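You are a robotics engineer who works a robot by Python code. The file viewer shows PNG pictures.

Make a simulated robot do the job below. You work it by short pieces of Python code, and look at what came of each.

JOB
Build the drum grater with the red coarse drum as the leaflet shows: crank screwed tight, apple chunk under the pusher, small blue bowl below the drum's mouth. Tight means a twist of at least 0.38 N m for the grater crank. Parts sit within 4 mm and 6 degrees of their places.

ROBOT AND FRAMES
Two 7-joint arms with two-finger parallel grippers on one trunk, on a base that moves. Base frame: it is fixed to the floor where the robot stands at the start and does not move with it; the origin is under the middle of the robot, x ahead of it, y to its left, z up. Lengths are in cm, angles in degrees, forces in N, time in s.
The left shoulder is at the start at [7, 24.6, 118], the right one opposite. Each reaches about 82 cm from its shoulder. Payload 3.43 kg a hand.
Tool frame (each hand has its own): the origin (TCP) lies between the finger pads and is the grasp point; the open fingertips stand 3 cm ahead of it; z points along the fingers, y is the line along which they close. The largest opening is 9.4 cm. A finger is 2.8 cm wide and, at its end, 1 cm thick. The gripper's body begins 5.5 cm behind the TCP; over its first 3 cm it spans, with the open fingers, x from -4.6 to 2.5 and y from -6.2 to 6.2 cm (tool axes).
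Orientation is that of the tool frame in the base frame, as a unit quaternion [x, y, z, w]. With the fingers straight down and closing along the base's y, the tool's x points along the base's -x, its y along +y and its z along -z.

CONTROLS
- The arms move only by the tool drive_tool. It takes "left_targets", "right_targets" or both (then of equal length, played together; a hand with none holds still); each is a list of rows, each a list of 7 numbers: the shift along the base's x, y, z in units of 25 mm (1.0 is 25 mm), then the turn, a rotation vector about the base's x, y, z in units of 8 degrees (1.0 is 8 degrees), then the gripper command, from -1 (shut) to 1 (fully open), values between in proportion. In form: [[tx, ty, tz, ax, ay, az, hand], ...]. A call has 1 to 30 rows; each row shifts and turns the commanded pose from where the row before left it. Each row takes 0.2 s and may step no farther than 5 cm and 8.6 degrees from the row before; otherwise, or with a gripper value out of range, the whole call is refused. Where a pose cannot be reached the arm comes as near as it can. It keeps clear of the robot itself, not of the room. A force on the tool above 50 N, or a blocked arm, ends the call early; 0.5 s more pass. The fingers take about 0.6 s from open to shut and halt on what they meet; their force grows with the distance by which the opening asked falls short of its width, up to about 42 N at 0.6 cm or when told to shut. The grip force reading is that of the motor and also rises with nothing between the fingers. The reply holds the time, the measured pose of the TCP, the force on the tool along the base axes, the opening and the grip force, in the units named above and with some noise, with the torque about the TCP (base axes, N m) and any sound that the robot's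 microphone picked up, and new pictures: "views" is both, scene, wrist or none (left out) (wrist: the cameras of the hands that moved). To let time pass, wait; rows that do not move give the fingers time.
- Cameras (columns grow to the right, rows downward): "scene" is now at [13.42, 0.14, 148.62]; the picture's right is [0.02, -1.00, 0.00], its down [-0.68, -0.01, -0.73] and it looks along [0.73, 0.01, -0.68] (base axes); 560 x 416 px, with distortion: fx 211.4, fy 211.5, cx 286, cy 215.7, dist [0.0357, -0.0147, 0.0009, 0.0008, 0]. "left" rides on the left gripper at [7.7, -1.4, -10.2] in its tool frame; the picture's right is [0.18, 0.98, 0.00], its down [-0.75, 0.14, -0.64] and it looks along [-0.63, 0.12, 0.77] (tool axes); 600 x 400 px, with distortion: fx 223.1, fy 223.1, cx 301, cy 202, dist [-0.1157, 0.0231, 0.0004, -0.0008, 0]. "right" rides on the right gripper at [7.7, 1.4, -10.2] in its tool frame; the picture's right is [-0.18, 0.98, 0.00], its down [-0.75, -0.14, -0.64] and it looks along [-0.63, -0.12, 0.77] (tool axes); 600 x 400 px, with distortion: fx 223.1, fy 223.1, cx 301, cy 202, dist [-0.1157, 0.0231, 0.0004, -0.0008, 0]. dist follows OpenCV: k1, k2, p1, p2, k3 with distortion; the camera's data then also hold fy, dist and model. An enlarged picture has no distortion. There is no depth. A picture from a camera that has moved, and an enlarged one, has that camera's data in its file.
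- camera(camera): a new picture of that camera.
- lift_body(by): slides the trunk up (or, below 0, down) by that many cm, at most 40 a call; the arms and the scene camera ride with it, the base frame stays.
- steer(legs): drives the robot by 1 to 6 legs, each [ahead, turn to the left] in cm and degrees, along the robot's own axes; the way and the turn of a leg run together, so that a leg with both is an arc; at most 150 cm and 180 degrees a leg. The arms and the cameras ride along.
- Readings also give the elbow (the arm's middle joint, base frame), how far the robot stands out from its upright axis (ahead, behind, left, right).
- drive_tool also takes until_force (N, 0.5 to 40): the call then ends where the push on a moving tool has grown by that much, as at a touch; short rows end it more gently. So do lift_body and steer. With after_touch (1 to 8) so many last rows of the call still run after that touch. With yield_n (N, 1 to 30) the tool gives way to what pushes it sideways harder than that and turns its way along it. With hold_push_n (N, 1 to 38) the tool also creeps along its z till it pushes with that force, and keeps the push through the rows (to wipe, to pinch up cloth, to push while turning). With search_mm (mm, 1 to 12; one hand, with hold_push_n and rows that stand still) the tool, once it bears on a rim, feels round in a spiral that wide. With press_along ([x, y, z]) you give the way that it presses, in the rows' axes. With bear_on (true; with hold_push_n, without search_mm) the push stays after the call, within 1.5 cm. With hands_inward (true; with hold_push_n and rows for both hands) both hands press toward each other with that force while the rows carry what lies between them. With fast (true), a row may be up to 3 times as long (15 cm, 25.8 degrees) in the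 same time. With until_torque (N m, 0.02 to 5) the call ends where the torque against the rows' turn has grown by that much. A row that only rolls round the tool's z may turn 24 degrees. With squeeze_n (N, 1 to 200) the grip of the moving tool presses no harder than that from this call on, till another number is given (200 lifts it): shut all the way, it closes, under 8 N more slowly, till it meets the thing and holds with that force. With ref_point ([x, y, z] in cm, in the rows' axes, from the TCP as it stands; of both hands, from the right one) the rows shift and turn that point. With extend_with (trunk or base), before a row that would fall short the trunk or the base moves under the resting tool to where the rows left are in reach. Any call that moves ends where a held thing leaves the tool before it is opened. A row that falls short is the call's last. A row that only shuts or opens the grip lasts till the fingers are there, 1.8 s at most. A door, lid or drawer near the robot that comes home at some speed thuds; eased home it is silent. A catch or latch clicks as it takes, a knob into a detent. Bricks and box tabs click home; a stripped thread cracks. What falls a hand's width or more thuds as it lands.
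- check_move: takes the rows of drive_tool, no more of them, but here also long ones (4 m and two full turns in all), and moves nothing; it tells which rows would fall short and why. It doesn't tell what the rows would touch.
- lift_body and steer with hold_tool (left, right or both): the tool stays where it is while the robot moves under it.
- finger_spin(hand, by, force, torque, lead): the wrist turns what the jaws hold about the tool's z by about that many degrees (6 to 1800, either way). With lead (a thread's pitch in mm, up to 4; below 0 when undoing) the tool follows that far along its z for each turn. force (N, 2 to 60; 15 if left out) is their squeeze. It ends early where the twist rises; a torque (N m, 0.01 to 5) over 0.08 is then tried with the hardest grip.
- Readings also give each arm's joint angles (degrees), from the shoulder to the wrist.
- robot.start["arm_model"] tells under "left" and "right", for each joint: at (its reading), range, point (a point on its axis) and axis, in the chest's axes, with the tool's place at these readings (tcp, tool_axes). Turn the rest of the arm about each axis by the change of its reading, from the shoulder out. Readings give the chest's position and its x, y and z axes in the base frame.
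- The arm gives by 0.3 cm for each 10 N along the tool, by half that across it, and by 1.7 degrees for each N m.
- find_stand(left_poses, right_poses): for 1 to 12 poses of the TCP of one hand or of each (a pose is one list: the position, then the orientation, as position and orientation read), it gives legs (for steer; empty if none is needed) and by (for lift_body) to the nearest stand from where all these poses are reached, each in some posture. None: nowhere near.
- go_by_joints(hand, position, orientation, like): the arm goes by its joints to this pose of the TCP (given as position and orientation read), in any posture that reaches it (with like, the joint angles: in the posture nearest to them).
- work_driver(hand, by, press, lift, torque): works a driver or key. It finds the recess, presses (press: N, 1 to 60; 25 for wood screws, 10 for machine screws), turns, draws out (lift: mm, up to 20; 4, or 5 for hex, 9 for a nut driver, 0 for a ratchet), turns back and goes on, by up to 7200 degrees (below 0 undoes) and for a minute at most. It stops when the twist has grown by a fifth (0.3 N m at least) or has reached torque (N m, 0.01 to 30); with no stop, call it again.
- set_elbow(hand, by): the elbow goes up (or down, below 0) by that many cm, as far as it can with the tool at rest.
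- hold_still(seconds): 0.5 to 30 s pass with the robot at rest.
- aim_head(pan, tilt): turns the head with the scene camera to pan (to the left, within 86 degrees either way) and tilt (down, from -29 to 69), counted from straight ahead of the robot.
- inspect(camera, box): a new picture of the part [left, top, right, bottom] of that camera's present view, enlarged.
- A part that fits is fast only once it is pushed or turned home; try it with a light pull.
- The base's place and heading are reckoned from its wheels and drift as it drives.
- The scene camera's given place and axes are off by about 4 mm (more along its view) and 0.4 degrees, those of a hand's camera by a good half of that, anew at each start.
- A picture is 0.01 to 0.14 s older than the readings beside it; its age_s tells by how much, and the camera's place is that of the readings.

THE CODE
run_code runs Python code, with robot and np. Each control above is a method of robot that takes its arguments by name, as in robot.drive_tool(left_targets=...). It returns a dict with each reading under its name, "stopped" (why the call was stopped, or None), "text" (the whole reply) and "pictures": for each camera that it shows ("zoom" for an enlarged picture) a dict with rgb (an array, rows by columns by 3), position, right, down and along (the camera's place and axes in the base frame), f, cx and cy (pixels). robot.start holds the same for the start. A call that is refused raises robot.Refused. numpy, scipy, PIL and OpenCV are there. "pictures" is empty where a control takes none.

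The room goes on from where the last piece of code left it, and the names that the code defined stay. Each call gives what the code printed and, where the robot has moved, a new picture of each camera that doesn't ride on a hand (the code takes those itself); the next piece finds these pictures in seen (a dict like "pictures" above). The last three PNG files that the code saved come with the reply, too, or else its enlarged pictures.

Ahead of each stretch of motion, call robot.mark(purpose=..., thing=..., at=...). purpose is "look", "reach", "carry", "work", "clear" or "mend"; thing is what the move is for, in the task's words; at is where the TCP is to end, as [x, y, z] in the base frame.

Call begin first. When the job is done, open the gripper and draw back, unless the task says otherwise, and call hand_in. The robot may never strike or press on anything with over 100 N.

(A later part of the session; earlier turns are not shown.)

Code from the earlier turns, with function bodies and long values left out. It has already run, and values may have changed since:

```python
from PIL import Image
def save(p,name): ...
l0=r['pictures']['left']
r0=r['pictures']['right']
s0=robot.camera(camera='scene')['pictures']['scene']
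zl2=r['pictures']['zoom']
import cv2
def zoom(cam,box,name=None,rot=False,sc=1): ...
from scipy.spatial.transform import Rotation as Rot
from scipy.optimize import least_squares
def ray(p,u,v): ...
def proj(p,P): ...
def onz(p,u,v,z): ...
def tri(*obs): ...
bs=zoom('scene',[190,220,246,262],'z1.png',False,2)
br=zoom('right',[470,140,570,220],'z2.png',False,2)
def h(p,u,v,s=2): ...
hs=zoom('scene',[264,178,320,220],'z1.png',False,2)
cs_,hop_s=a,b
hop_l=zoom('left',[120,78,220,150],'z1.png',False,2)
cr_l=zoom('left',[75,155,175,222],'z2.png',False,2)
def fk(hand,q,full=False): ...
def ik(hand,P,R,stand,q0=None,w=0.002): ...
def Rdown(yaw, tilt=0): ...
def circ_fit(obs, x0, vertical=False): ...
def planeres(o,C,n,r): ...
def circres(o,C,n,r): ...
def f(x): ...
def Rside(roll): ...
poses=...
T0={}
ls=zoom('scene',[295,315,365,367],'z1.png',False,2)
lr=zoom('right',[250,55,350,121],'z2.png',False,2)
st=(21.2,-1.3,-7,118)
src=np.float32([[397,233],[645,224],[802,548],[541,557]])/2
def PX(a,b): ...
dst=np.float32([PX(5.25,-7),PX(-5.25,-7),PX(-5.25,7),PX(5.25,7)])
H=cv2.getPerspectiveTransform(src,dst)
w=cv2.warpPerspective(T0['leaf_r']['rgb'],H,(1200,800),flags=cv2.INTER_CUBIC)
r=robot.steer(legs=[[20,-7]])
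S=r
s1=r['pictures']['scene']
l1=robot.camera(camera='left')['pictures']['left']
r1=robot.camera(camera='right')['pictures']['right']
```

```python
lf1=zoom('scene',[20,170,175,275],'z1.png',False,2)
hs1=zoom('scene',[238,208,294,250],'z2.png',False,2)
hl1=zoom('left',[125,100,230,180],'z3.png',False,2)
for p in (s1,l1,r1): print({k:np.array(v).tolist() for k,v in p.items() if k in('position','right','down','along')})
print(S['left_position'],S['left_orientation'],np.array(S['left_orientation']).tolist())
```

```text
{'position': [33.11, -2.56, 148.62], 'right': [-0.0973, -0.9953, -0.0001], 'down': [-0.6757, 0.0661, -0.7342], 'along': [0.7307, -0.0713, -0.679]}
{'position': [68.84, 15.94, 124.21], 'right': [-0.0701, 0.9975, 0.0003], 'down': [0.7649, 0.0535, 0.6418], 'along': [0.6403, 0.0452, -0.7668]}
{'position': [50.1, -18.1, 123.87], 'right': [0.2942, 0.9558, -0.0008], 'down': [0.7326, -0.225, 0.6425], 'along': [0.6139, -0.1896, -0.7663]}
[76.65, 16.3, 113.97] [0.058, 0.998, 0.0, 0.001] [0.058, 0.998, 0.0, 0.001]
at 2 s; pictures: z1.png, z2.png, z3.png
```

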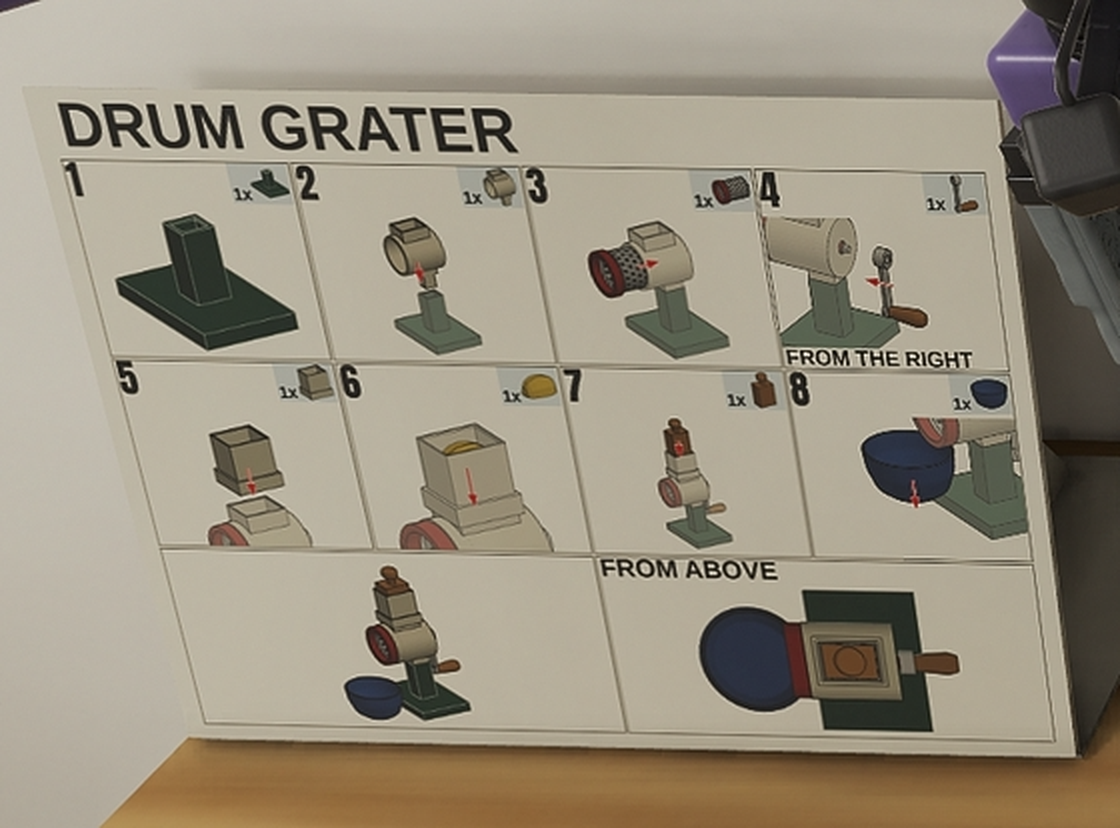

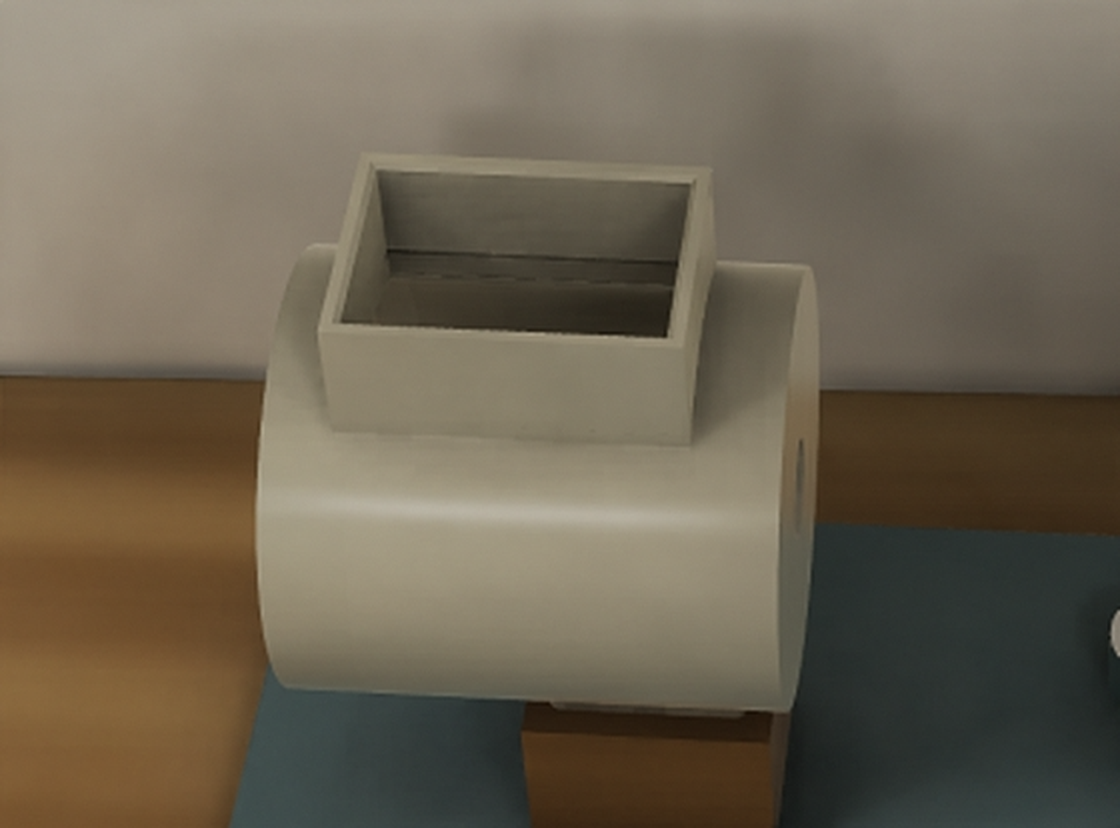

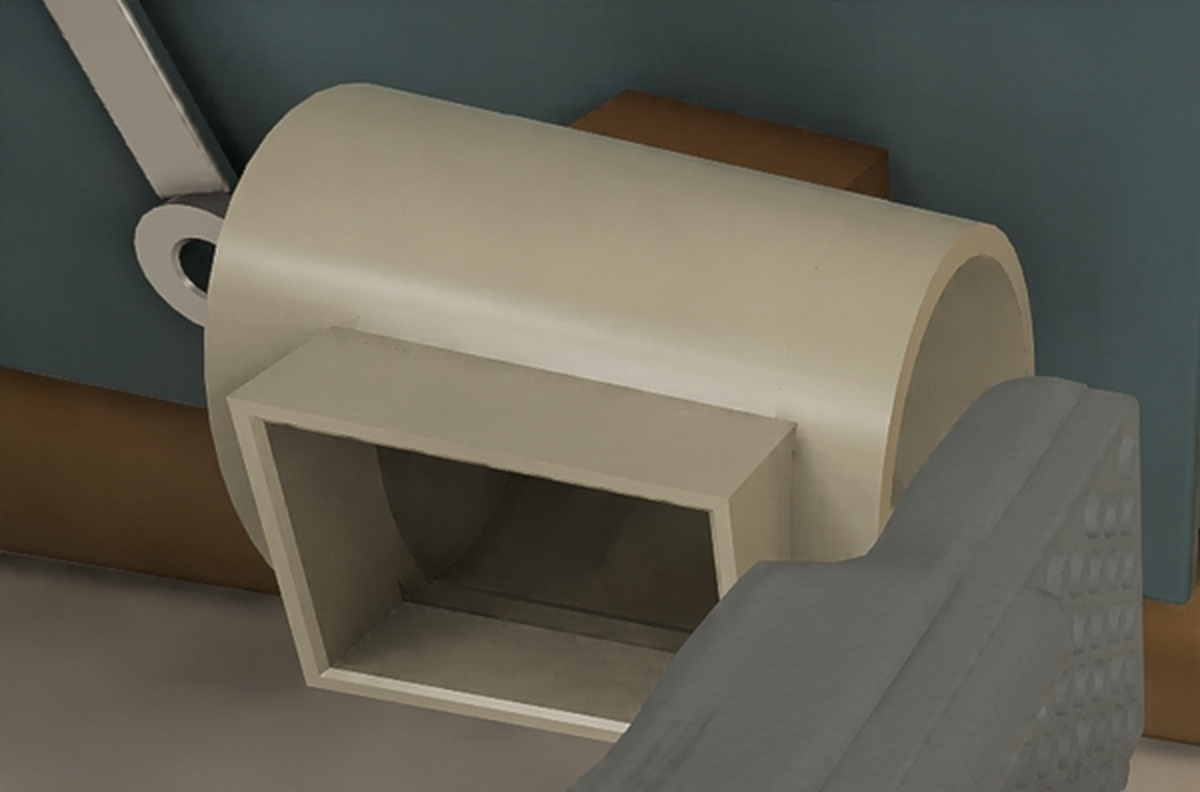

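```python
bs1=zoom('scene',[143,274,211,338],'z1.png',False,2)
hop_s1=zoom('scene',[225,262,290,322],'z2.png',False,2)
hop_r1=zoom('right',[420,35,520,150],'z3.png',False,2)
```

```text
at 2 s; pictures: z1.png, z2.png, z3.png
```

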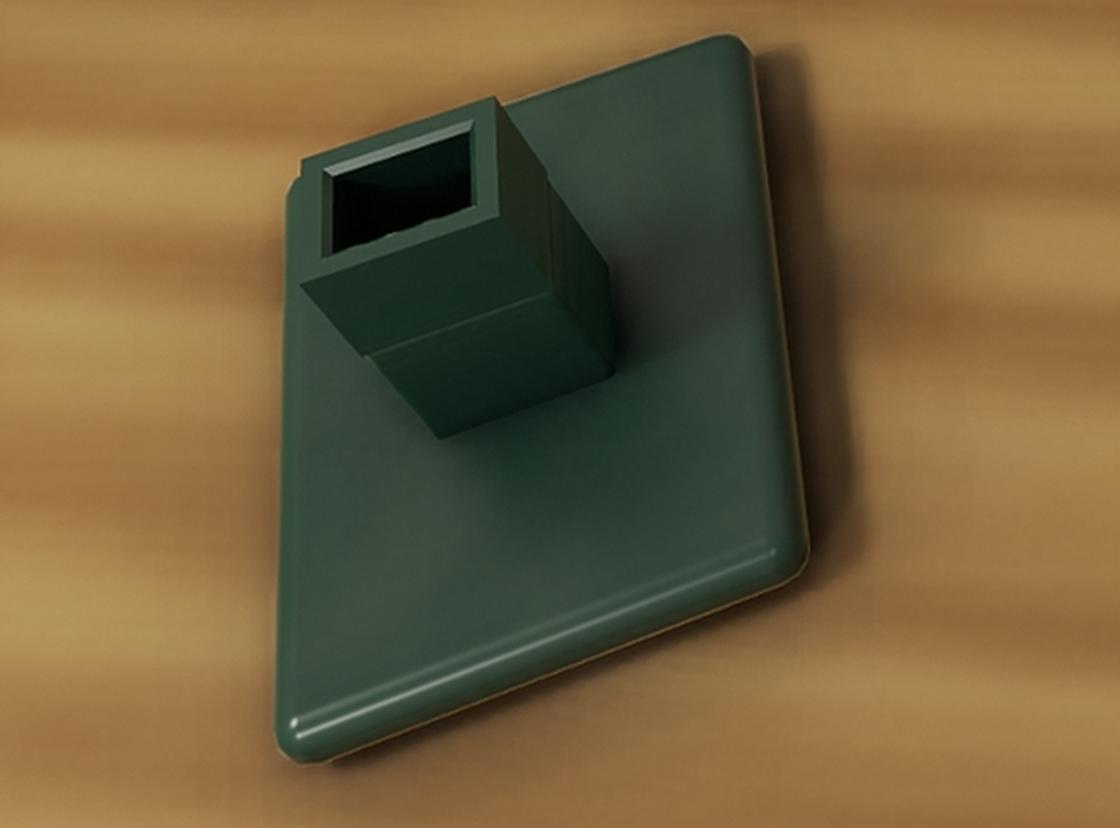

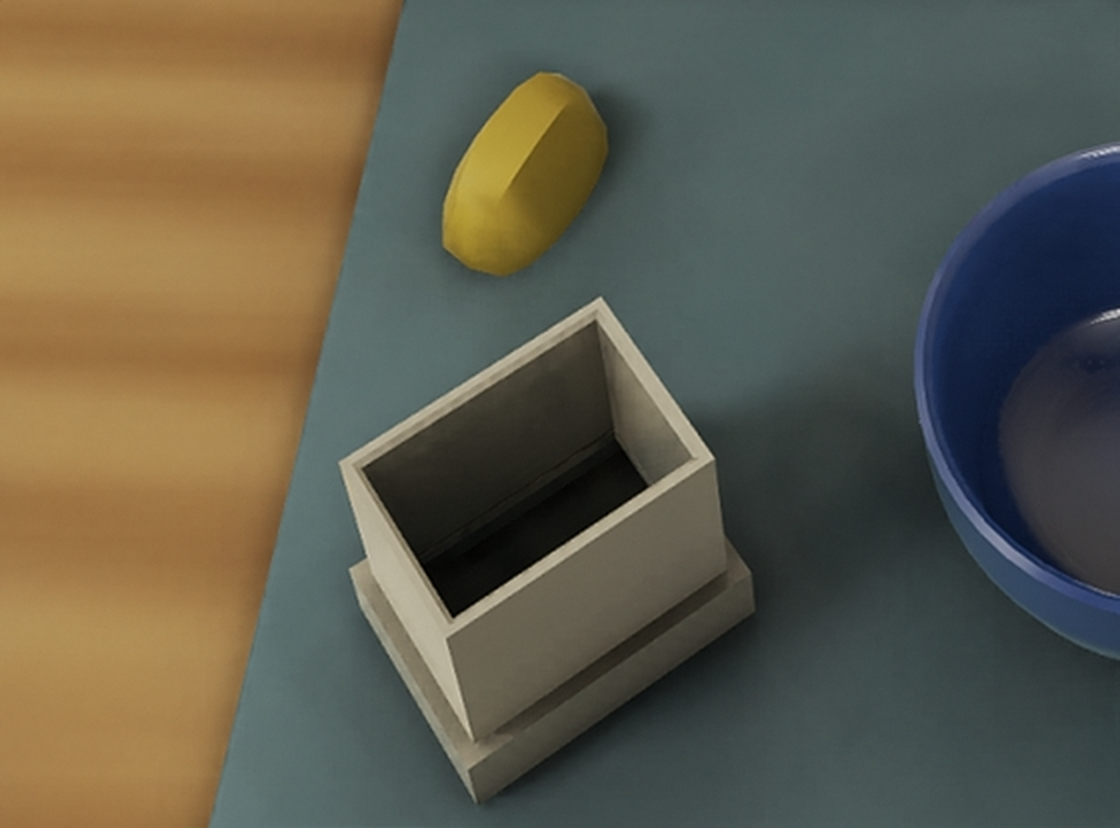

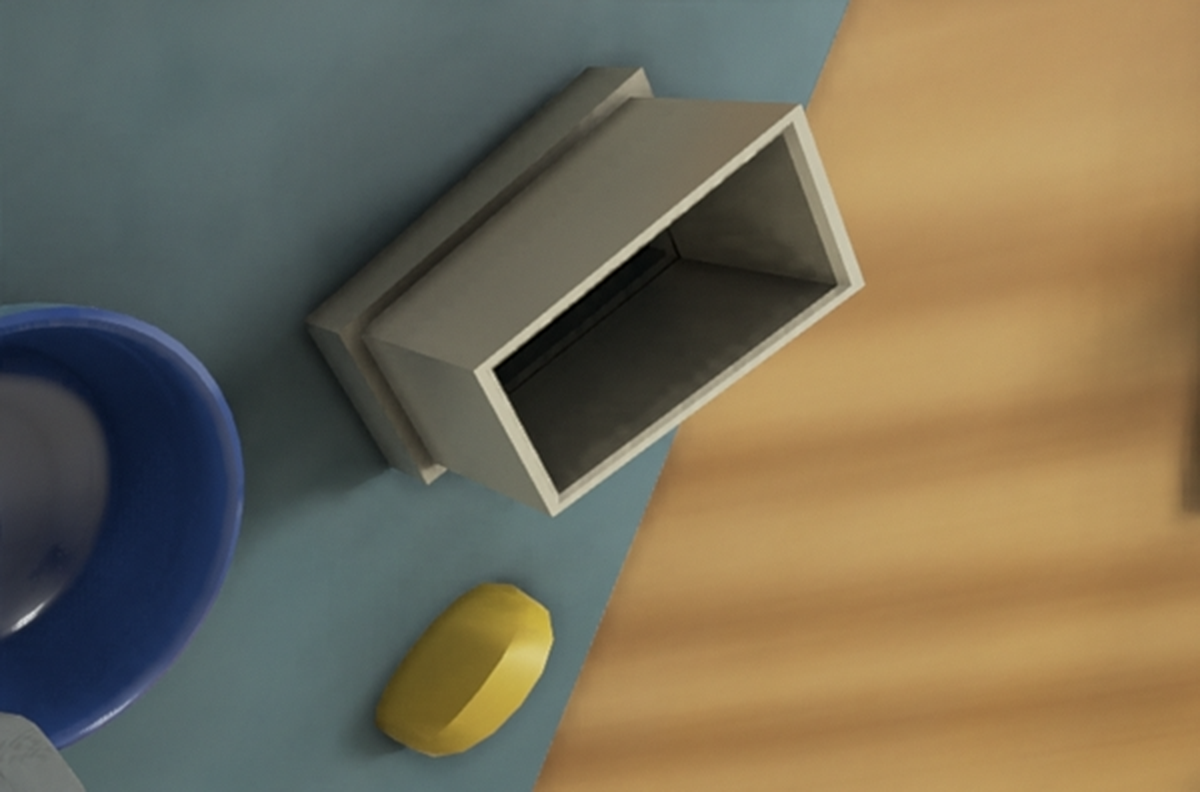

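```python
dr_r1=zoom('right',[245,165,345,237],'z1.png',False,2)
cr_l1=zoom('left',[15,65,150,140],'z2.png',False,2)
cr_s1=zoom('scene',[282,228,338,270],'z3.png',False,2)
```

```text
at 2 s; pictures: z1.png, z2.png, z3.png
```

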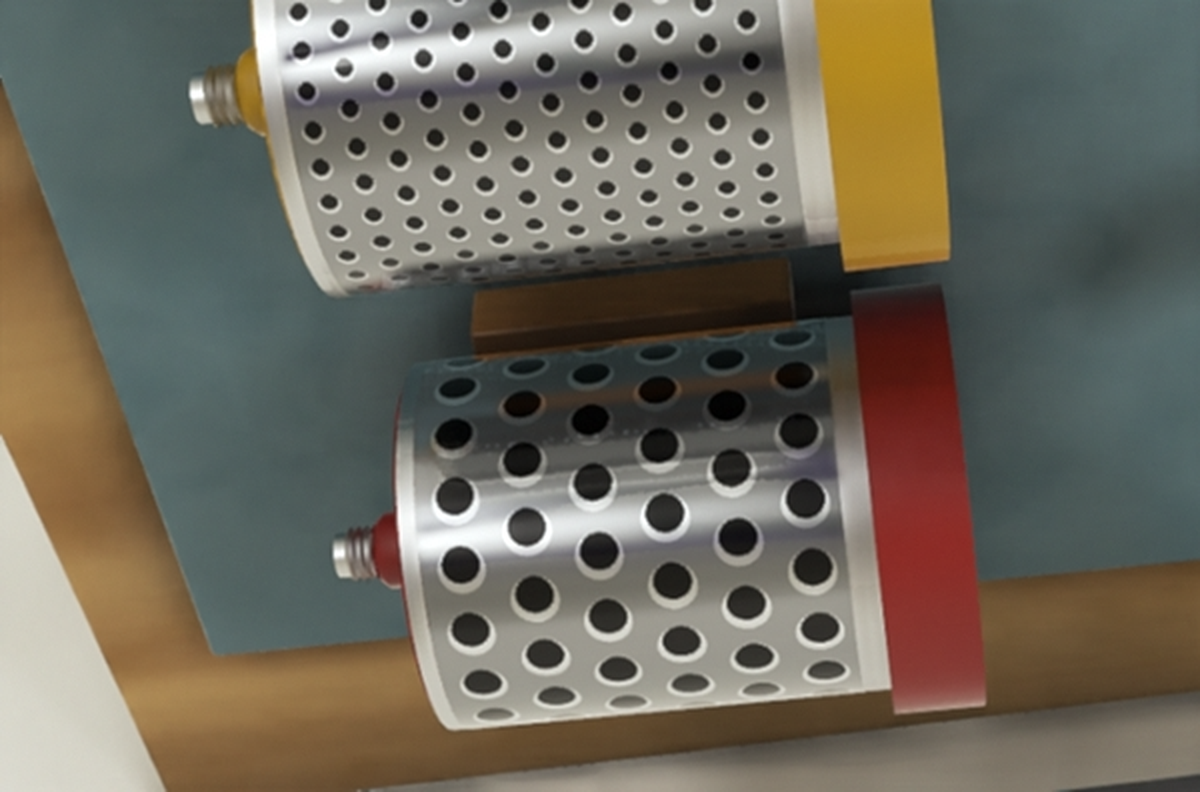

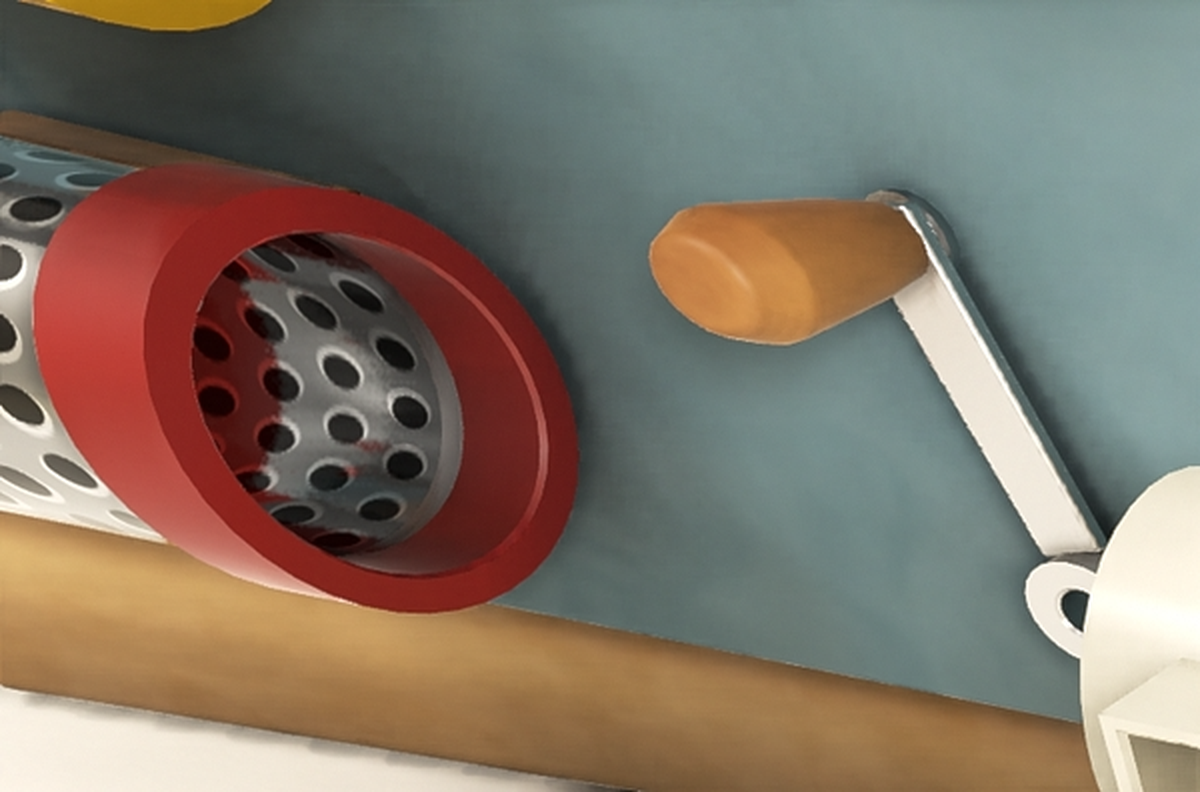

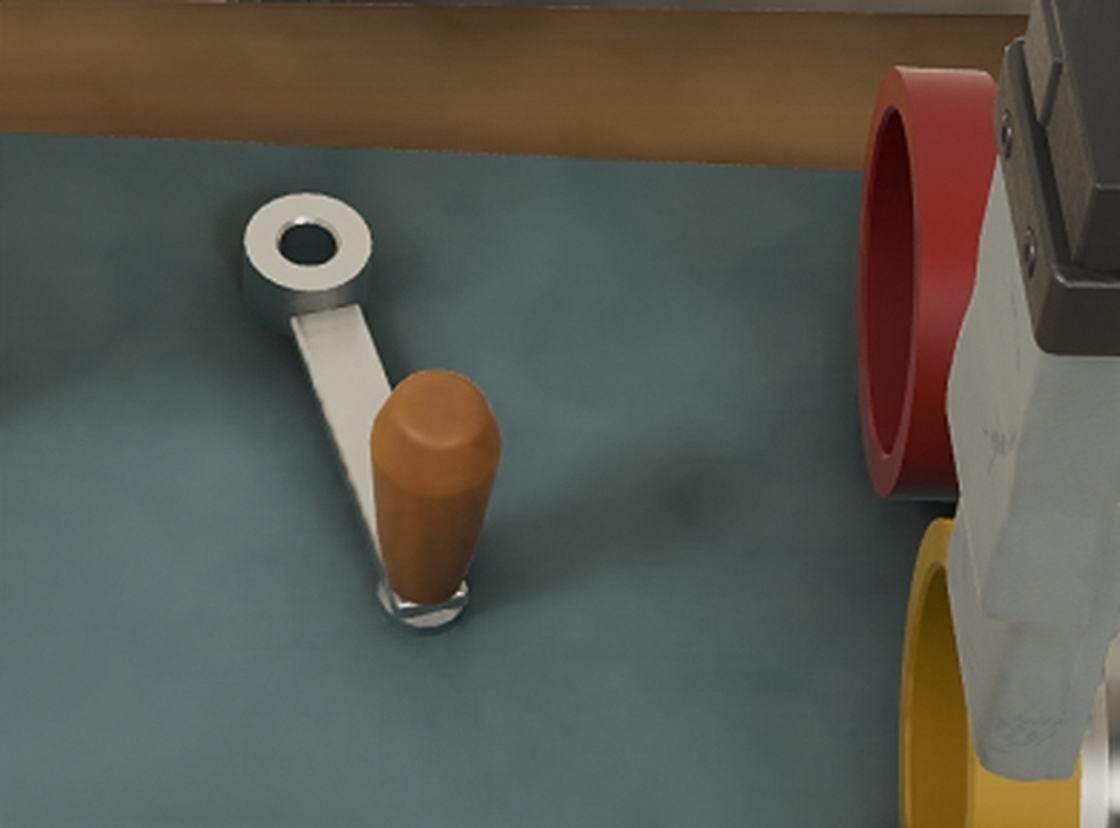

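```python
SH={}  # shot key -> (cam, stand)
def key(p): return tuple(np.round(np.r_[p['position'],p['along']],4).tolist())
def reg(p,cam,stand): SH[key(p)]=(cam,stand)
for p,c,s in [(s0,'scene',0),(l0,'left',0),(r0,'right',0),(s1,'scene',1),(l1,'left',1),(r1,'right',1)]: reg(p,c,s)
OBS={}
def ob(name,*os_):
    OBS.setdefault(name,[]).extend([h(*o) for o in os_])
ob('s_nl',(bs,335,212),(br,925,573),(zl2,724,566),(bs1,300,285))
ob('s_nr',(bs,557,168),(br,681,643),(zl2,508,586),(bs1,499,216))
ob('s_fr',(bs,549,54),(br,655,740),(bs1,495,95))
ob('s_fl',(bs,333,96),(br,887,677),(bs1,301,160))
ob('si_fl',(bs,357,108),(br,868,669),(zl2,709,691),(bs1,323,168))
ob('si_fr',(bs,527,78),(br,683,719),(zl2,546,706),(bs1,475,118))
ob('s_mid',(bs,383,334),(br,770,476),(zl2,714,478),(bs1,363,357))
ob('p_n',(hop_s,393,559),(hop_l,473,244),(hop_s1,448,635),(hop_r1,802,104))
ob('p_r',(hop_s,695,427),(hop_l,139,400),(hop_s1,715,459),(hop_r1,474,371))
ob('p_f',(hop_s,575,269),(hop_l,377,673),(hop_s1,600,296),(hop_r1,553,517))
ob('p_l',(hop_s,278,393),(hop_l,690,543),(hop_s1,339,463),(hop_r1,864,286))
ob('pb_n',(hop_s,394,814),(hop_l,696,110),(hop_s1,478,805),(hop_r1,587,67))
ob('pb_r',(hop_s,717,666),(hop_s1,755,609),(hop_r1,304,320))
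ob('ps_l',(hop_s,266,559),(hop_l,853,451),(hop_s1,349,569))
ob('ps_r',(hop_s,719,606),(hop_l,304,292),(hop_s1,752,572))
ob('ps_n',(hop_s,391,754),(hop_l,644,135),(hop_s1,469,768),(hop_r1,642,67))
ob('hub',(cs_,339,253),(cr_l,573,530),(cr_s1,308,242))
ob('handle',(cs_,444,338),(cr_l,203,349),(cr_s1,440,409),(cr_l1,702,278))
ob('blk_tr',(hs,700,617),(cr_l,875,521),(hs1,771,741))
ob('blk_br',(hs,695,729),(cr_l,960,428),(hl1,628,89))
ob('blk_bl',(hs,491,706),(hl1,888,149))
ob('blk_tl',(hs,491,595),(hs1,521,731))
ob('n_nl',(hs,368,192),(hs1,318,331),(hl1,728,501))
ob('n_nr',(hs,665,222),(hs1,687,347),(hl1,228,398))
ob('n_fr',(hs,695,104),(hs1,712,167),(hl1,307,686))
ob('n_fl',(hs,409,76),(hs1,362,152))
ob('nb_nl',(hs,368,290),(hs1,331,429),(hl1,797,423))
ob('nb_nr',(hs,663,320),(hs1,691,444),(hl1,332,325))
CAMS=['scene','left','right']; CAL={c:np.zeros(6) for c in CAMS}; NOI={}; DR={0:np.zeros(3),1:np.zeros(3)}; REF=1; PT={}
def rod(v): return cv2.Rodrigues(np.asarray(v,float))[0]
def fix(p,cam=None,CAL_=None,NOI_=None,DR_=None):
    CAL_=CAL_ or CAL; NOI_=NOI if NOI_ is None else NOI_; DR_=DR_ or DR
    k=key(p); c,s=SH.get(k,(cam,REF))
    R=np.stack([p['right'],p['down'],p['along']],1); o=np.array(p['position'],float)
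    e=CAL_[c]; o=o+R@e[:3]; R=R@rod(np.radians(e[3:]))
    if k in NOI_: n=NOI_[k]; o=o+n[:3]; R=rod(np.radians(n[3:]))@R
    d=DR_[s]; Rz=rod([0,0,np.radians(d[2])]); o=Rz@o+[d[0],d[1],0]; R=Rz@R
    q=dict(p); q.update(position=o,right=R[:,0],down=R[:,1],along=R[:,2]); return q
LEVEL=[['s_nl','s_nr','s_fr','s_fl','si_fl','si_fr'],['p_n','p_r','p_f','p_l'],['pb_n','pb_r','blk_br','blk_bl'],['n_nl','n_nr','n_fr','n_fl']]
VERT=[('s_nl','s_mid'),('ps_n','pb_n'),('blk_tr','blk_br'),('n_nl','nb_nl')]
def BA(show=True):
    names=[n for n in OBS if len(OBS[n])>1]; ks=sorted({key(o[0]) for n in names for o in OBS[n]}); ds=[d for d in DR if d!=REF]
    rep={key(o[0]):o[0] for n in names for o in OBS[n]}
    x0=np.r_[np.concatenate([CAL[c] for c in CAMS]),np.concatenate([DR[d] for d in ds]),np.zeros(6*len(ks)),np.concatenate([tri(*OBS[n])[0] for n in names])]
    O=[(i,ks.index(key(p)),(u-p['cx'])/p['f'],(v-p['cy'])/p['f'],p['f']) for i,n in enumerate(names) for p,u,v in OBS[n]]
    oi=np.array([o[0] for o in O]); ok=np.array([o[1] for o in O]); oxy=np.array([o[2:4] for o in O]); of=np.array([o[4] for o in O])
    def un(x):
        C={c:x[6*i:6*i+6] for i,c in enumerate(CAMS)}; j=18; D={REF:np.zeros(3)}
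        for d in ds: D[d]=x[j:j+3]; j+=3
        N={k:x[j+6*i:j+6*i+6] for i,k in enumerate(ks)}; j+=6*len(ks)
        return C,D,N,x[j:].reshape(-1,3)
    def f(x):
        C,D,N,P=un(x); F=[fix(rep[k],None,C,N,D) for k in ks]
        oo=np.array([q['position'] for q in F])[ok]; RR=np.array([[q['right'],q['down'],q['along']] for q in F])[ok]
        c=np.einsum('nij,nj->ni',RR,P[oi]-oo); res=[((c[:,:2]/c[:,2:]-oxy)*of[:,None]/0.6).ravel()]
        res+= [C['scene']/[.3,.3,.5,.3,.3,.3],C['left']/.18,C['right']/.18]+[D[d]/[1,1,1] for d in ds]
        res+=[N[k]/([.02]*3+[.02]*3 if SH[k][0]=='scene' else [.08]*3+[.07]*3) for k in ks]
        for L in LEVEL:
            z=P[[names.index(n) for n in L],2]; res.append((z-z.mean())/.03)
        for a,b in VERT: res.append((P[names.index(a),:2]-P[names.index(b),:2])/.04)
        return np.concatenate(res)
    s=least_squares(f,x0,loss='soft_l1',f_scale=2); C,D,N,P=un(s.x); CAL.update(C); DR.update(D); NOI.update(N)
    sd=np.sqrt(np.diag(np.linalg.inv(s.jac.T@s.jac))); Cs,_,_,Ps=un(sd)
    e=np.abs(s.fun[:2*len(O)].reshape(-1,2)).max(1)*.6
    for i,n in enumerate(names):
        PT[n]=P[i]
        if show is True or (show and any(n.startswith(t) for t in show)): print(n,P[i],Ps[i],e[oi==i].round(1))
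    for c in CAMS: print(c,C[c],Cs[c])
    print(D,'rms px',np.sqrt((e**2).mean()))
BA()
```

```text
s_nl [62.89 28.64 95.45] [0.16 0.26 0.27] [0.4 0.2 0.1 0.4]
s_nr [64.02 25.02 95.45] [0.16 0.24 0.26] [0.5 0.6 0.5 0.3]
s_fr [66.88 25.91 95.46] [0.17 0.24 0.27] [0.1 0.2 0.1]
s_fl [65.74 29.54 95.47] [0.17 0.26 0.27] [0.2 0.3 0.2]
si_fl [65.45 29.01 95.48] [0.17 0.26 0.27] [0.3 0.6 0.1 0.8]
si_fr [66.33 26.17 95.46] [0.17 0.24 0.27] [1.3 0.3 0.5 0.8]
s_mid [62.9  28.64 92.24] [0.17 0.26 0.29] [0.6 0.4 0.9 0.2]
p_n [57.83  4.64 93.78] [0.15 0.15 0.27] [1.2 1.  1.2 0.6]
p_r [60.86 -0.49 93.77] [0.15 0.15 0.27] [0.7 0.4 0.5 0.2]
p_f [64.57  1.7  93.78] [0.15 0.15 0.27] [0.7 0.4 0.3 0.1]
p_l [61.52  6.83 93.77] [0.15 0.16 0.27] [0.4 0.5 0.5 0.3]
pb_n [57.37  4.79 87.17] [0.15 0.16 0.32] [0.5 0.3 0.4 0.5]
pb_r [60.77 -0.95 87.18] [0.15 0.15 0.32] [0.2 0.3 0.3]
ps_l [61.64  7.33 89.02] [0.15 0.16 0.3 ] [0.2 0.4 0.3]
ps_r [60.76 -0.97 88.96] [0.15 0.15 0.31] [0.2 0.2 0.1]
ps_n [57.37  4.79 88.96] [0.15 0.16 0.3 ] [0.  0.2 0.4 0.3]
hub [ 83.76 -11.71  88.56] [0.26 0.18 0.32] [0.3 0.4 0.1]
handle [ 76.4  -12.82  92.61] [0.21 0.18 0.29] [0.4 1.7 0.9 0.2]
blk_tr [80.52 -3.89 90.37] [0.23 0.16 0.3 ] [0.8 0.4 0.2]
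blk_br [80.52 -3.88 87.16] [0.23 0.16 0.32] [0.4 0.4 0.3]
blk_bl [81.21  0.55 87.16] [0.23 0.16 0.32] [0.5 0.4]
blk_tl [81.17  0.57 90.39] [0.27 0.16 0.33] [0.2 0.2]
n_nl [ 81.34   3.09 100.73] [0.22 0.15 0.23] [0.7 0.6 0.2]
n_nr [ 80.39  -2.82 100.72] [0.22 0.15 0.23] [1.7 1.3 0.3]
n_fr [ 84.6   -3.5  100.73] [0.24 0.16 0.23] [0.5 0.5 0.6]
n_fl [ 85.55   2.39 100.72] [0.25 0.16 0.23] [0.5 0.4]
nb_nl [81.32  3.11 98.4 ] [0.22 0.16 0.25] [0.5 0.6 0.2]
nb_nr [80.37 -2.82 98.4 ] [0.22 0.15 0.25] [0.4 0.3 0.5]
scene [ 0.17 -0.09 -0.56 -0.13 -0.1   0.19] [0.18 0.15 0.29 0.08 0.14 0.12]
left [-0.09  0.04  0.07  0.01 -0.12 -0.11] [0.17 0.14 0.15 0.12 0.14 0.13]
right [ 0.12 -0.1  -0.02  0.02  0.09 -0.01] [0.18 0.14 0.14 0.13 0.14 0.13]
{1: array([0., 0., 0.]), 0: array([ 0.28, -0.1 ,  0.34])} rms px 0.5539956461387116
at 2 s; pictures: none, as the robot has not moved
```

```python
from scipy.spatial.transform import Slerp
from scipy.interpolate import PchipInterpolator
LOG=[robot.start,S]
def meas(hand,r=None):
    r=r or S; return np.array(r[hand+'_position'],float),Rot.from_quat(r[hand+'_orientation']).as_matrix()
CH=np.array([19.8,-1.25,118.05]); CHR=Rot.from_euler('z',-6.55,degrees=True).as_matrix()
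def fkw(hand,r=None):
    r=r or S; p,R=fk(hand,r[hand+'_joint angles']); return CH+CHR@p,CHR@R
CMD={hd:list(meas(hd))+[1.0] for hd in('left','right')}
def gv(w): return float(np.clip(w/4.7-1,-1,1))
def plan(hand,wps,vmax=4.0,wmax=7.8,n=None,ease=2):
    """wps: list of (P,R,g); None keeps the former value. Smooth path through them."""
    P,R,g=CMD[hand]; Ps=[np.array(P,float)];Rs=[R];gs=[g]
    for p,r,gg in wps:
        Ps.append(Ps[-1] if p is None else np.array(p,float)); Rs.append(Rs[-1] if r is None else r); gs.append(gs[-1] if gg is None else gg)
    d=[max(np.linalg.norm(Ps[i+1]-Ps[i])/vmax,np.degrees(Rot.from_matrix(Rs[i+1]@Rs[i].T).magnitude())/wmax,1e-3) for i in range(len(wps))]
    t=np.r_[0,np.cumsum(d)]; fp=PchipInterpolator(t,np.array(Ps)); fr=Slerp(t,Rot.from_matrix(np.array(Rs)))
    tt=np.linspace(0,t[-1],600); tt[-1]=t[-1]; pp=fp(tt); rr=fr(tt)
    c=np.r_[0,np.cumsum(np.maximum(np.maximum(np.linalg.norm(np.diff(pp,axis=0),axis=1)/vmax,np.degrees((rr[1:]*rr[:-1].inv()).magnitude())/wmax),1e-9))]
    def prof(n):
        i=np.arange(n); return np.minimum(1,np.minimum(i+1,n-i)/(ease+1))
    m=1
    while prof(m).sum()<c[-1]: m+=1
    n=max(m,n or 0); v=prof(n); u=np.clip(np.interp(np.r_[0,np.cumsum(v)]/v.sum()*c[-1],c,tt),0,t[-1])
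    pp=fp(u); rr=fr(u); gg=np.interp(u,t,gs)
    rows=np.c_[np.diff(pp,axis=0)/2.5,(rr[1:]*rr[:-1].inv()).as_rotvec(degrees=True)/8,gg[1:]]
    return rows.tolist(),[Ps[-1],Rs[-1],gs[-1]]
def rep(hand):
    P,R=meas(hand); Pf,Rf=fkw(hand); c=CMD[hand]
    print(hand,'t',S['time'],'P',P,'dP',P-c[0],'dFK',Pf-c[0],'dR',Rot.from_matrix(R@c[1].T).as_rotvec(degrees=True),'F',S[hand+'_contact_force'],'T',S[hand+'_wrist_torque'],'open',S[hand+'_opening'],S[hand+'_grasp_force'],'q',S[hand+'_joint angles'],'chest',S['chest position'])
KNOWN=('time','left_','right_','trunk','robot x','stands','chest','head')
def took(r,hands):
    global S; S=r; LOG.append(r)
    if r['stopped']: print('STOPPED:',r['stopped'])
    for l in r['text'].split('\n'):
        k=l.split(':')[0]
        if k not in robot.start: print('  |',l)
    for hd in hands: rep(hd)
def go(hand,wps,hold=0,check=False,vmax=4.0,wmax=7.8,n=None,ease=2,**kw):
    rows,end=plan(hand,wps,vmax,wmax,n,ease); rows+=[[0]*6+[end[2]]]*hold
    if check: print(len(rows),robot.check_move(**{hand+'_targets':rows})['text']); return
    r=robot.drive_tool(**{hand+'_targets':rows},**kw); CMD[hand]=end; took(r,[hand])
    if r['stopped']: CMD[hand]=list(meas(hand))+[end[2]]
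    return r
def grip(hand,g,n=1,**kw):
    r=robot.drive_tool(**{hand+'_targets':[[0]*6+[g]]*n},**kw); CMD[hand][2]=g; took(r,[hand]); return r
def shot(cam,name=None,sc=1,rot=False):
    p=robot.camera(camera=cam)['pictures'][cam]; reg(p,cam,REF)
    if name:
        im=Image.fromarray(p['rgb']); im=im.rotate(180) if rot else im
        im.resize((im.width*sc,im.height*sc),Image.LANCZOS).save(name)
    return p
def look(cam,P,w,name=None,sc=2):
    p=shot(cam); u,v=proj(fix(p),P)[0]; H_,W_=p['rgb'].shape[:2]; hh=w*H_/W_
    u=np.clip(u,w/2,W_-w/2); v=np.clip(v,hh/2,H_-hh/2)
    z=zoom(cam,[int(u-w/2),int(v-hh/2),int(u+w/2),int(v+hh/2)],name,False,sc); reg(z,cam,REF); return z
NECK=np.mean([PT[k] for k in LEVEL[3]],0); SOCK=np.mean([PT[k] for k in LEVEL[0][:4]],0)
def yawof(nl,nr,fr,fl):
    a=(nl-nr)+(fl-fr); b=(fl-nl)+(fr-nr); v=np.array([a[1],-a[0]])+b[:2]; return np.degrees(np.arctan2(v[1],v[0]))
yN=yawof(*[PT[k] for k in LEVEL[3]]); yS=yawof(*[PT[k] for k in LEVEL[0][:4]]); print(NECK,yN,SOCK,yS)
rep('left'); rep('right')
go('left',[([NECK[0],NECK[1],108],Rdown(90+yN),gv(7.5))],check=True)
```

```text
[ 82.97  -0.21 100.72] -9.210135897932362 [64.88 27.28 95.46] 17.433406591587968
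left t 2.4 P [ 76.65  16.3  113.97] dP [0. 0. 0.] dFK [-0.07  0.01  0.16] dR [0. 0. 0.] F [0.5, 0.5, 0.3] T [0.01, -0.02, 0.05] open 9.42 0.1 q [153.5, 8.1, 8.9, 86.1, 11.3, -81.5, 32.2] chest [19.89, -1.16, 118.13]
right t 2.4 P [ 57.51 -20.49 113.59] dP [0. 0. 0.] dFK [ 0.   -0.07  0.02] dR [0. 0. 0.] F [0.1, -0.3, -0.3] T [-0.03, -0.02, -0.02] open 9.4 0.2 q [145.8, 43.3, 56.0, 118.8, 97.9, 97.4, -149.3] chest [19.89, -1.16, 118.13]
14 every row is in reach
at 2 s; pictures: scene
```

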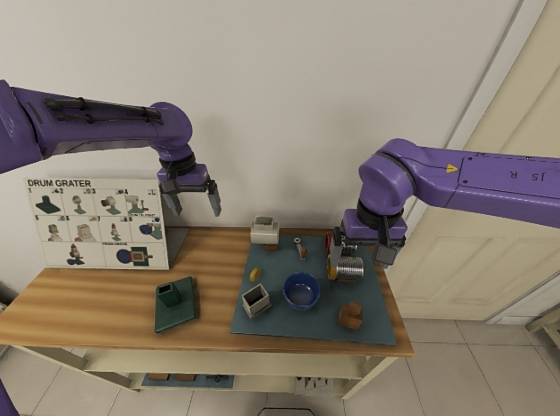

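```python
for hd in('left','right'):
    Pf,Rf=fkw(hd); CMD[hd]=[(Pf*2+meas(hd)[0])/3,Rf,1.0]
robot.mark(purpose='reach',thing='grater housing',at=[NECK[0],NECK[1],101.9])
go('left',[([NECK[0],NECK[1],107.5],Rdown(90+yN),gv(7.5))])
l2=shot('left','l.png',2)
hl2=look('left',NECK-[0,0,2],260,'z1.png')
hs2=look('scene',NECK+[0,0,3],60,'z2.png')
print(S['text'])
```

```text
| left joints allow a turn about the tool's z of: [340.0, -40.0]
left t 5.8 P [ 82.98  -0.18 107.56] dP [0.01 0.03 0.06] dFK [-0.06 -0.1   0.07] dR [-0.09 -0.07 -0.12] F [-0.2, 0.2, -0.8] T [-0.01, 0.01, -0.01] open 7.49 0.1 q [127.9, -14.9, 6.9, 52.4, 29.6, -88.3, 128.0] chest [19.88, -1.15, 118.1]
time: 5.8
left_position: [82.98, -0.18, 107.56]
left_orientation: [-0.647, 0.762, -0.001, 0.0]
left_contact_force: [-0.2, 0.2, -0.8]
left_wrist_torque: [-0.01, 0.01, -0.01]
left_opening: 7.49
left_grasp_force: 0.1
left_joint angles: [127.9, -14.9, 6.9, 52.4, 29.6, -88.3, 128.0]
left_elbow: [52.22, 12.15, 132.69]
right_position: [57.52, -20.49, 113.59]
right_orientation: [0.059, 0.998, 0.0, -0.001]
right_contact_force: [-0.3, 0.4, 0.0]
right_wrist_torque: [-0.01, 0.0, -0.02]
right_opening: 9.4
right_grasp_force: 0.0
right_joint angles: [145.8, 43.3, 56.0, 118.7, 97.9, 97.4, -149.3]
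right_elbow: [36.11, -45.9, 135.83]
left joints allow a turn about the tool's z of: [340.0, -40.0]
trunk travel left (down, up): [-76.0, 8.0]
robot x, y, heading: [19.72, -1.35, -6.4]
stands out: [68.6, 27.2, 31.3, 50.2]
chest position: [19.88, -1.15, 118.1]
chest axes: [[0.9935, -0.1141, 0.0], [0.1141, 0.9935, 0.0], [0.0, 0.0, 1.0]]
head pan, tilt: [1.0, 42.8]
at 6 s; pictures: scene, l.png, z1.png, z2.png
```

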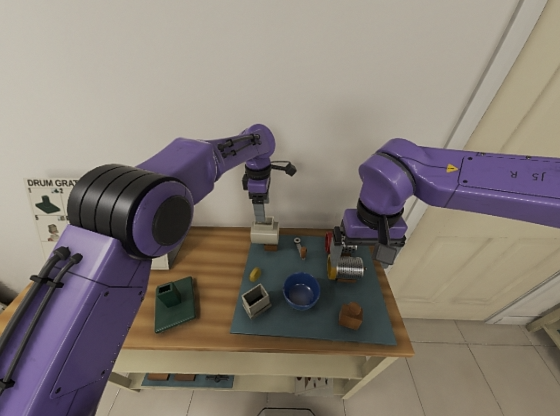

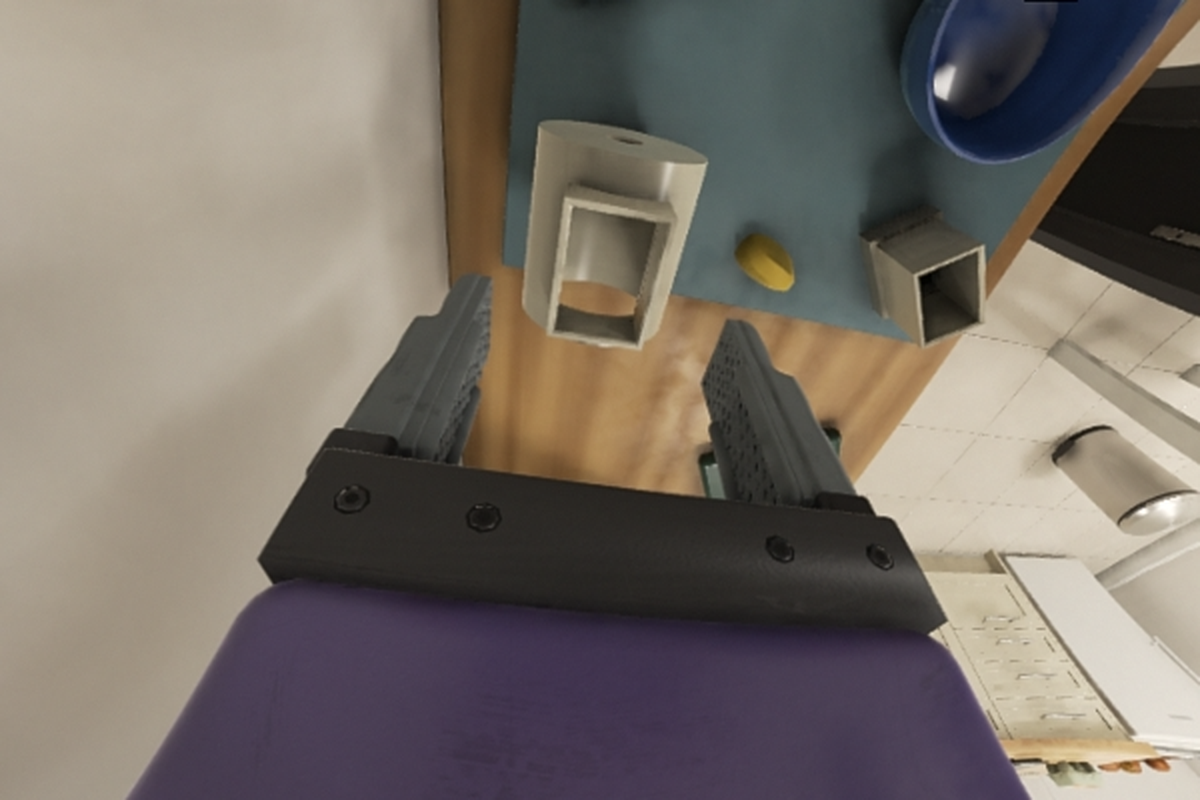

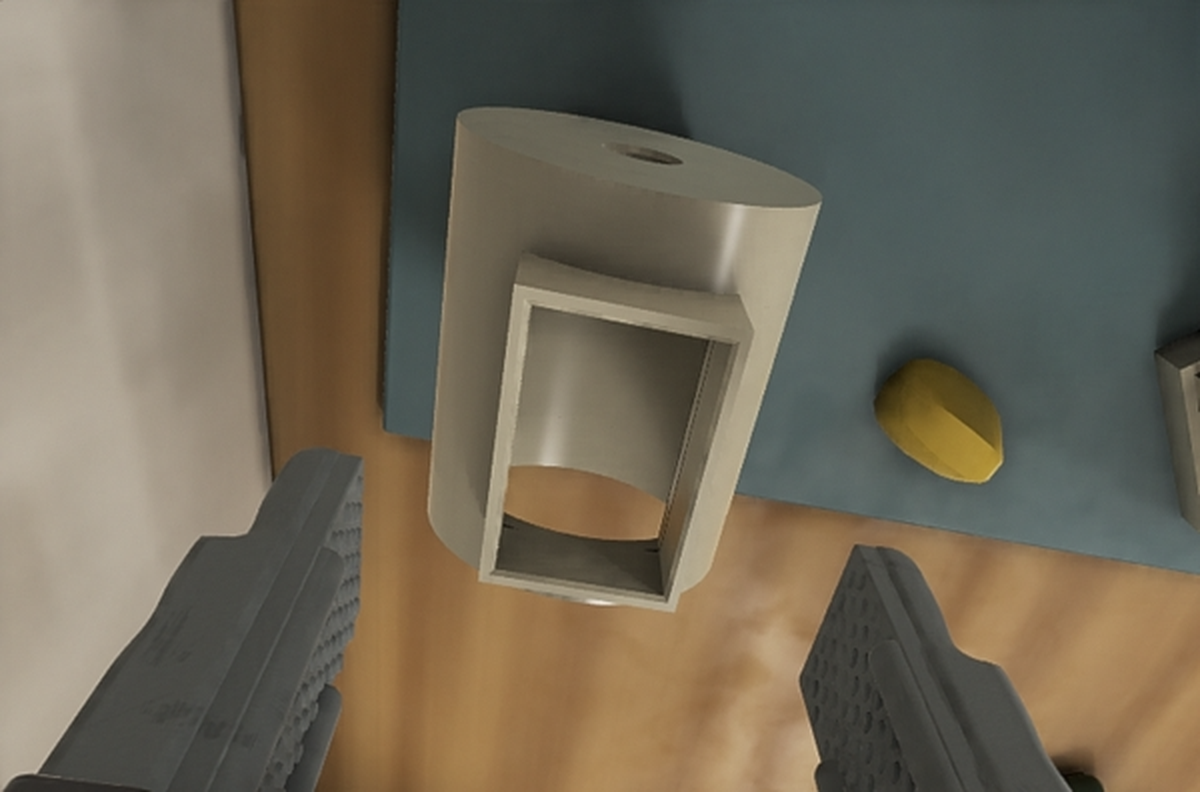

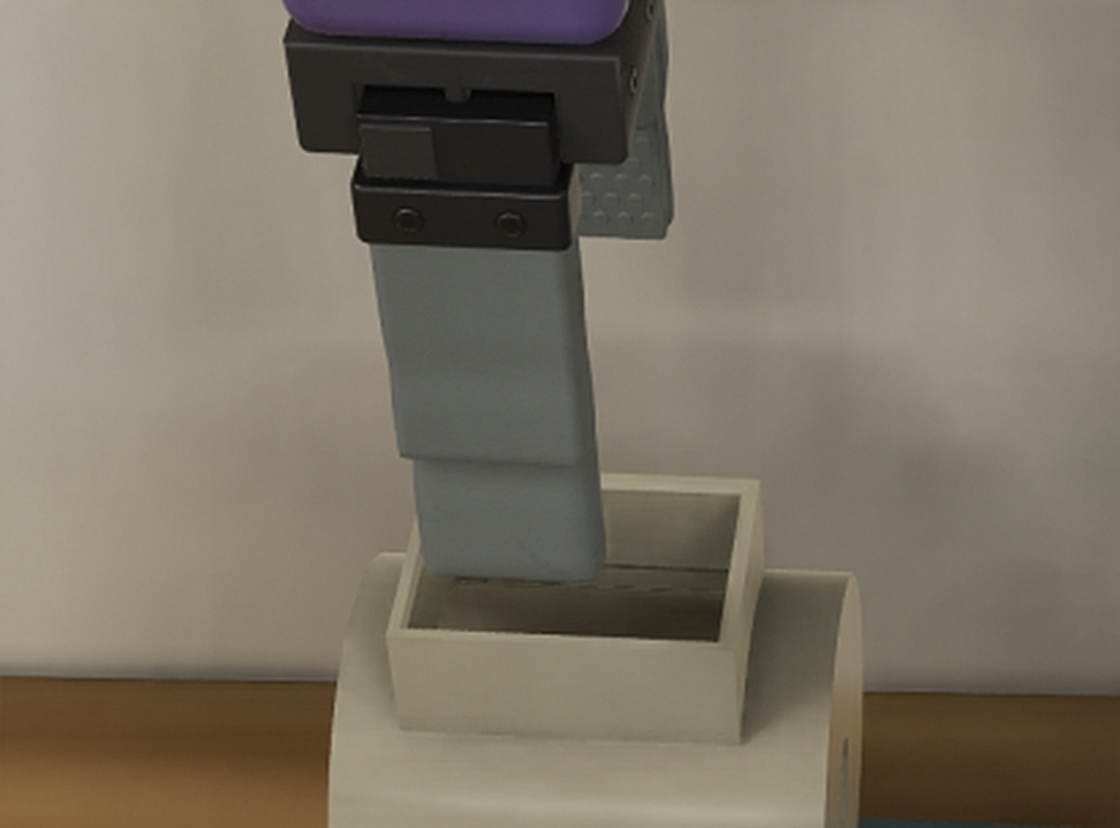

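```python
hop_l2=zoom('left',[412,100,512,180],'z1.png',False,2)
hl2b=zoom('left',[245,85,365,180],'z2.png',False,2)
ob('n_fr',(hl2,514,283)); ob('n_nr',(hl2,753,331)); ob('n_nl',(hl2,675,612)); ob('n_fl',(hl2,478,581))
for k in LEVEL[3]: print(k,proj(fix(hl2),PT[k])*2+.5)
for k in LEVEL[1]: print(k,proj(fix(hop_l2),PT[k])*2+.5)
```

```text
n_nl [[671.05 613.27]]
n_nr [[750.17 332.62]]
n_fr [[511.   285.99]]
n_fl [[476.32 581.31]]
p_n [[879.84 612.95]]
p_r [[897.98 237.39]]
p_f [[511.97 401.81]]
p_l [[541.59 738.89]]
at 6 s; pictures: z1.png, z2.png
```

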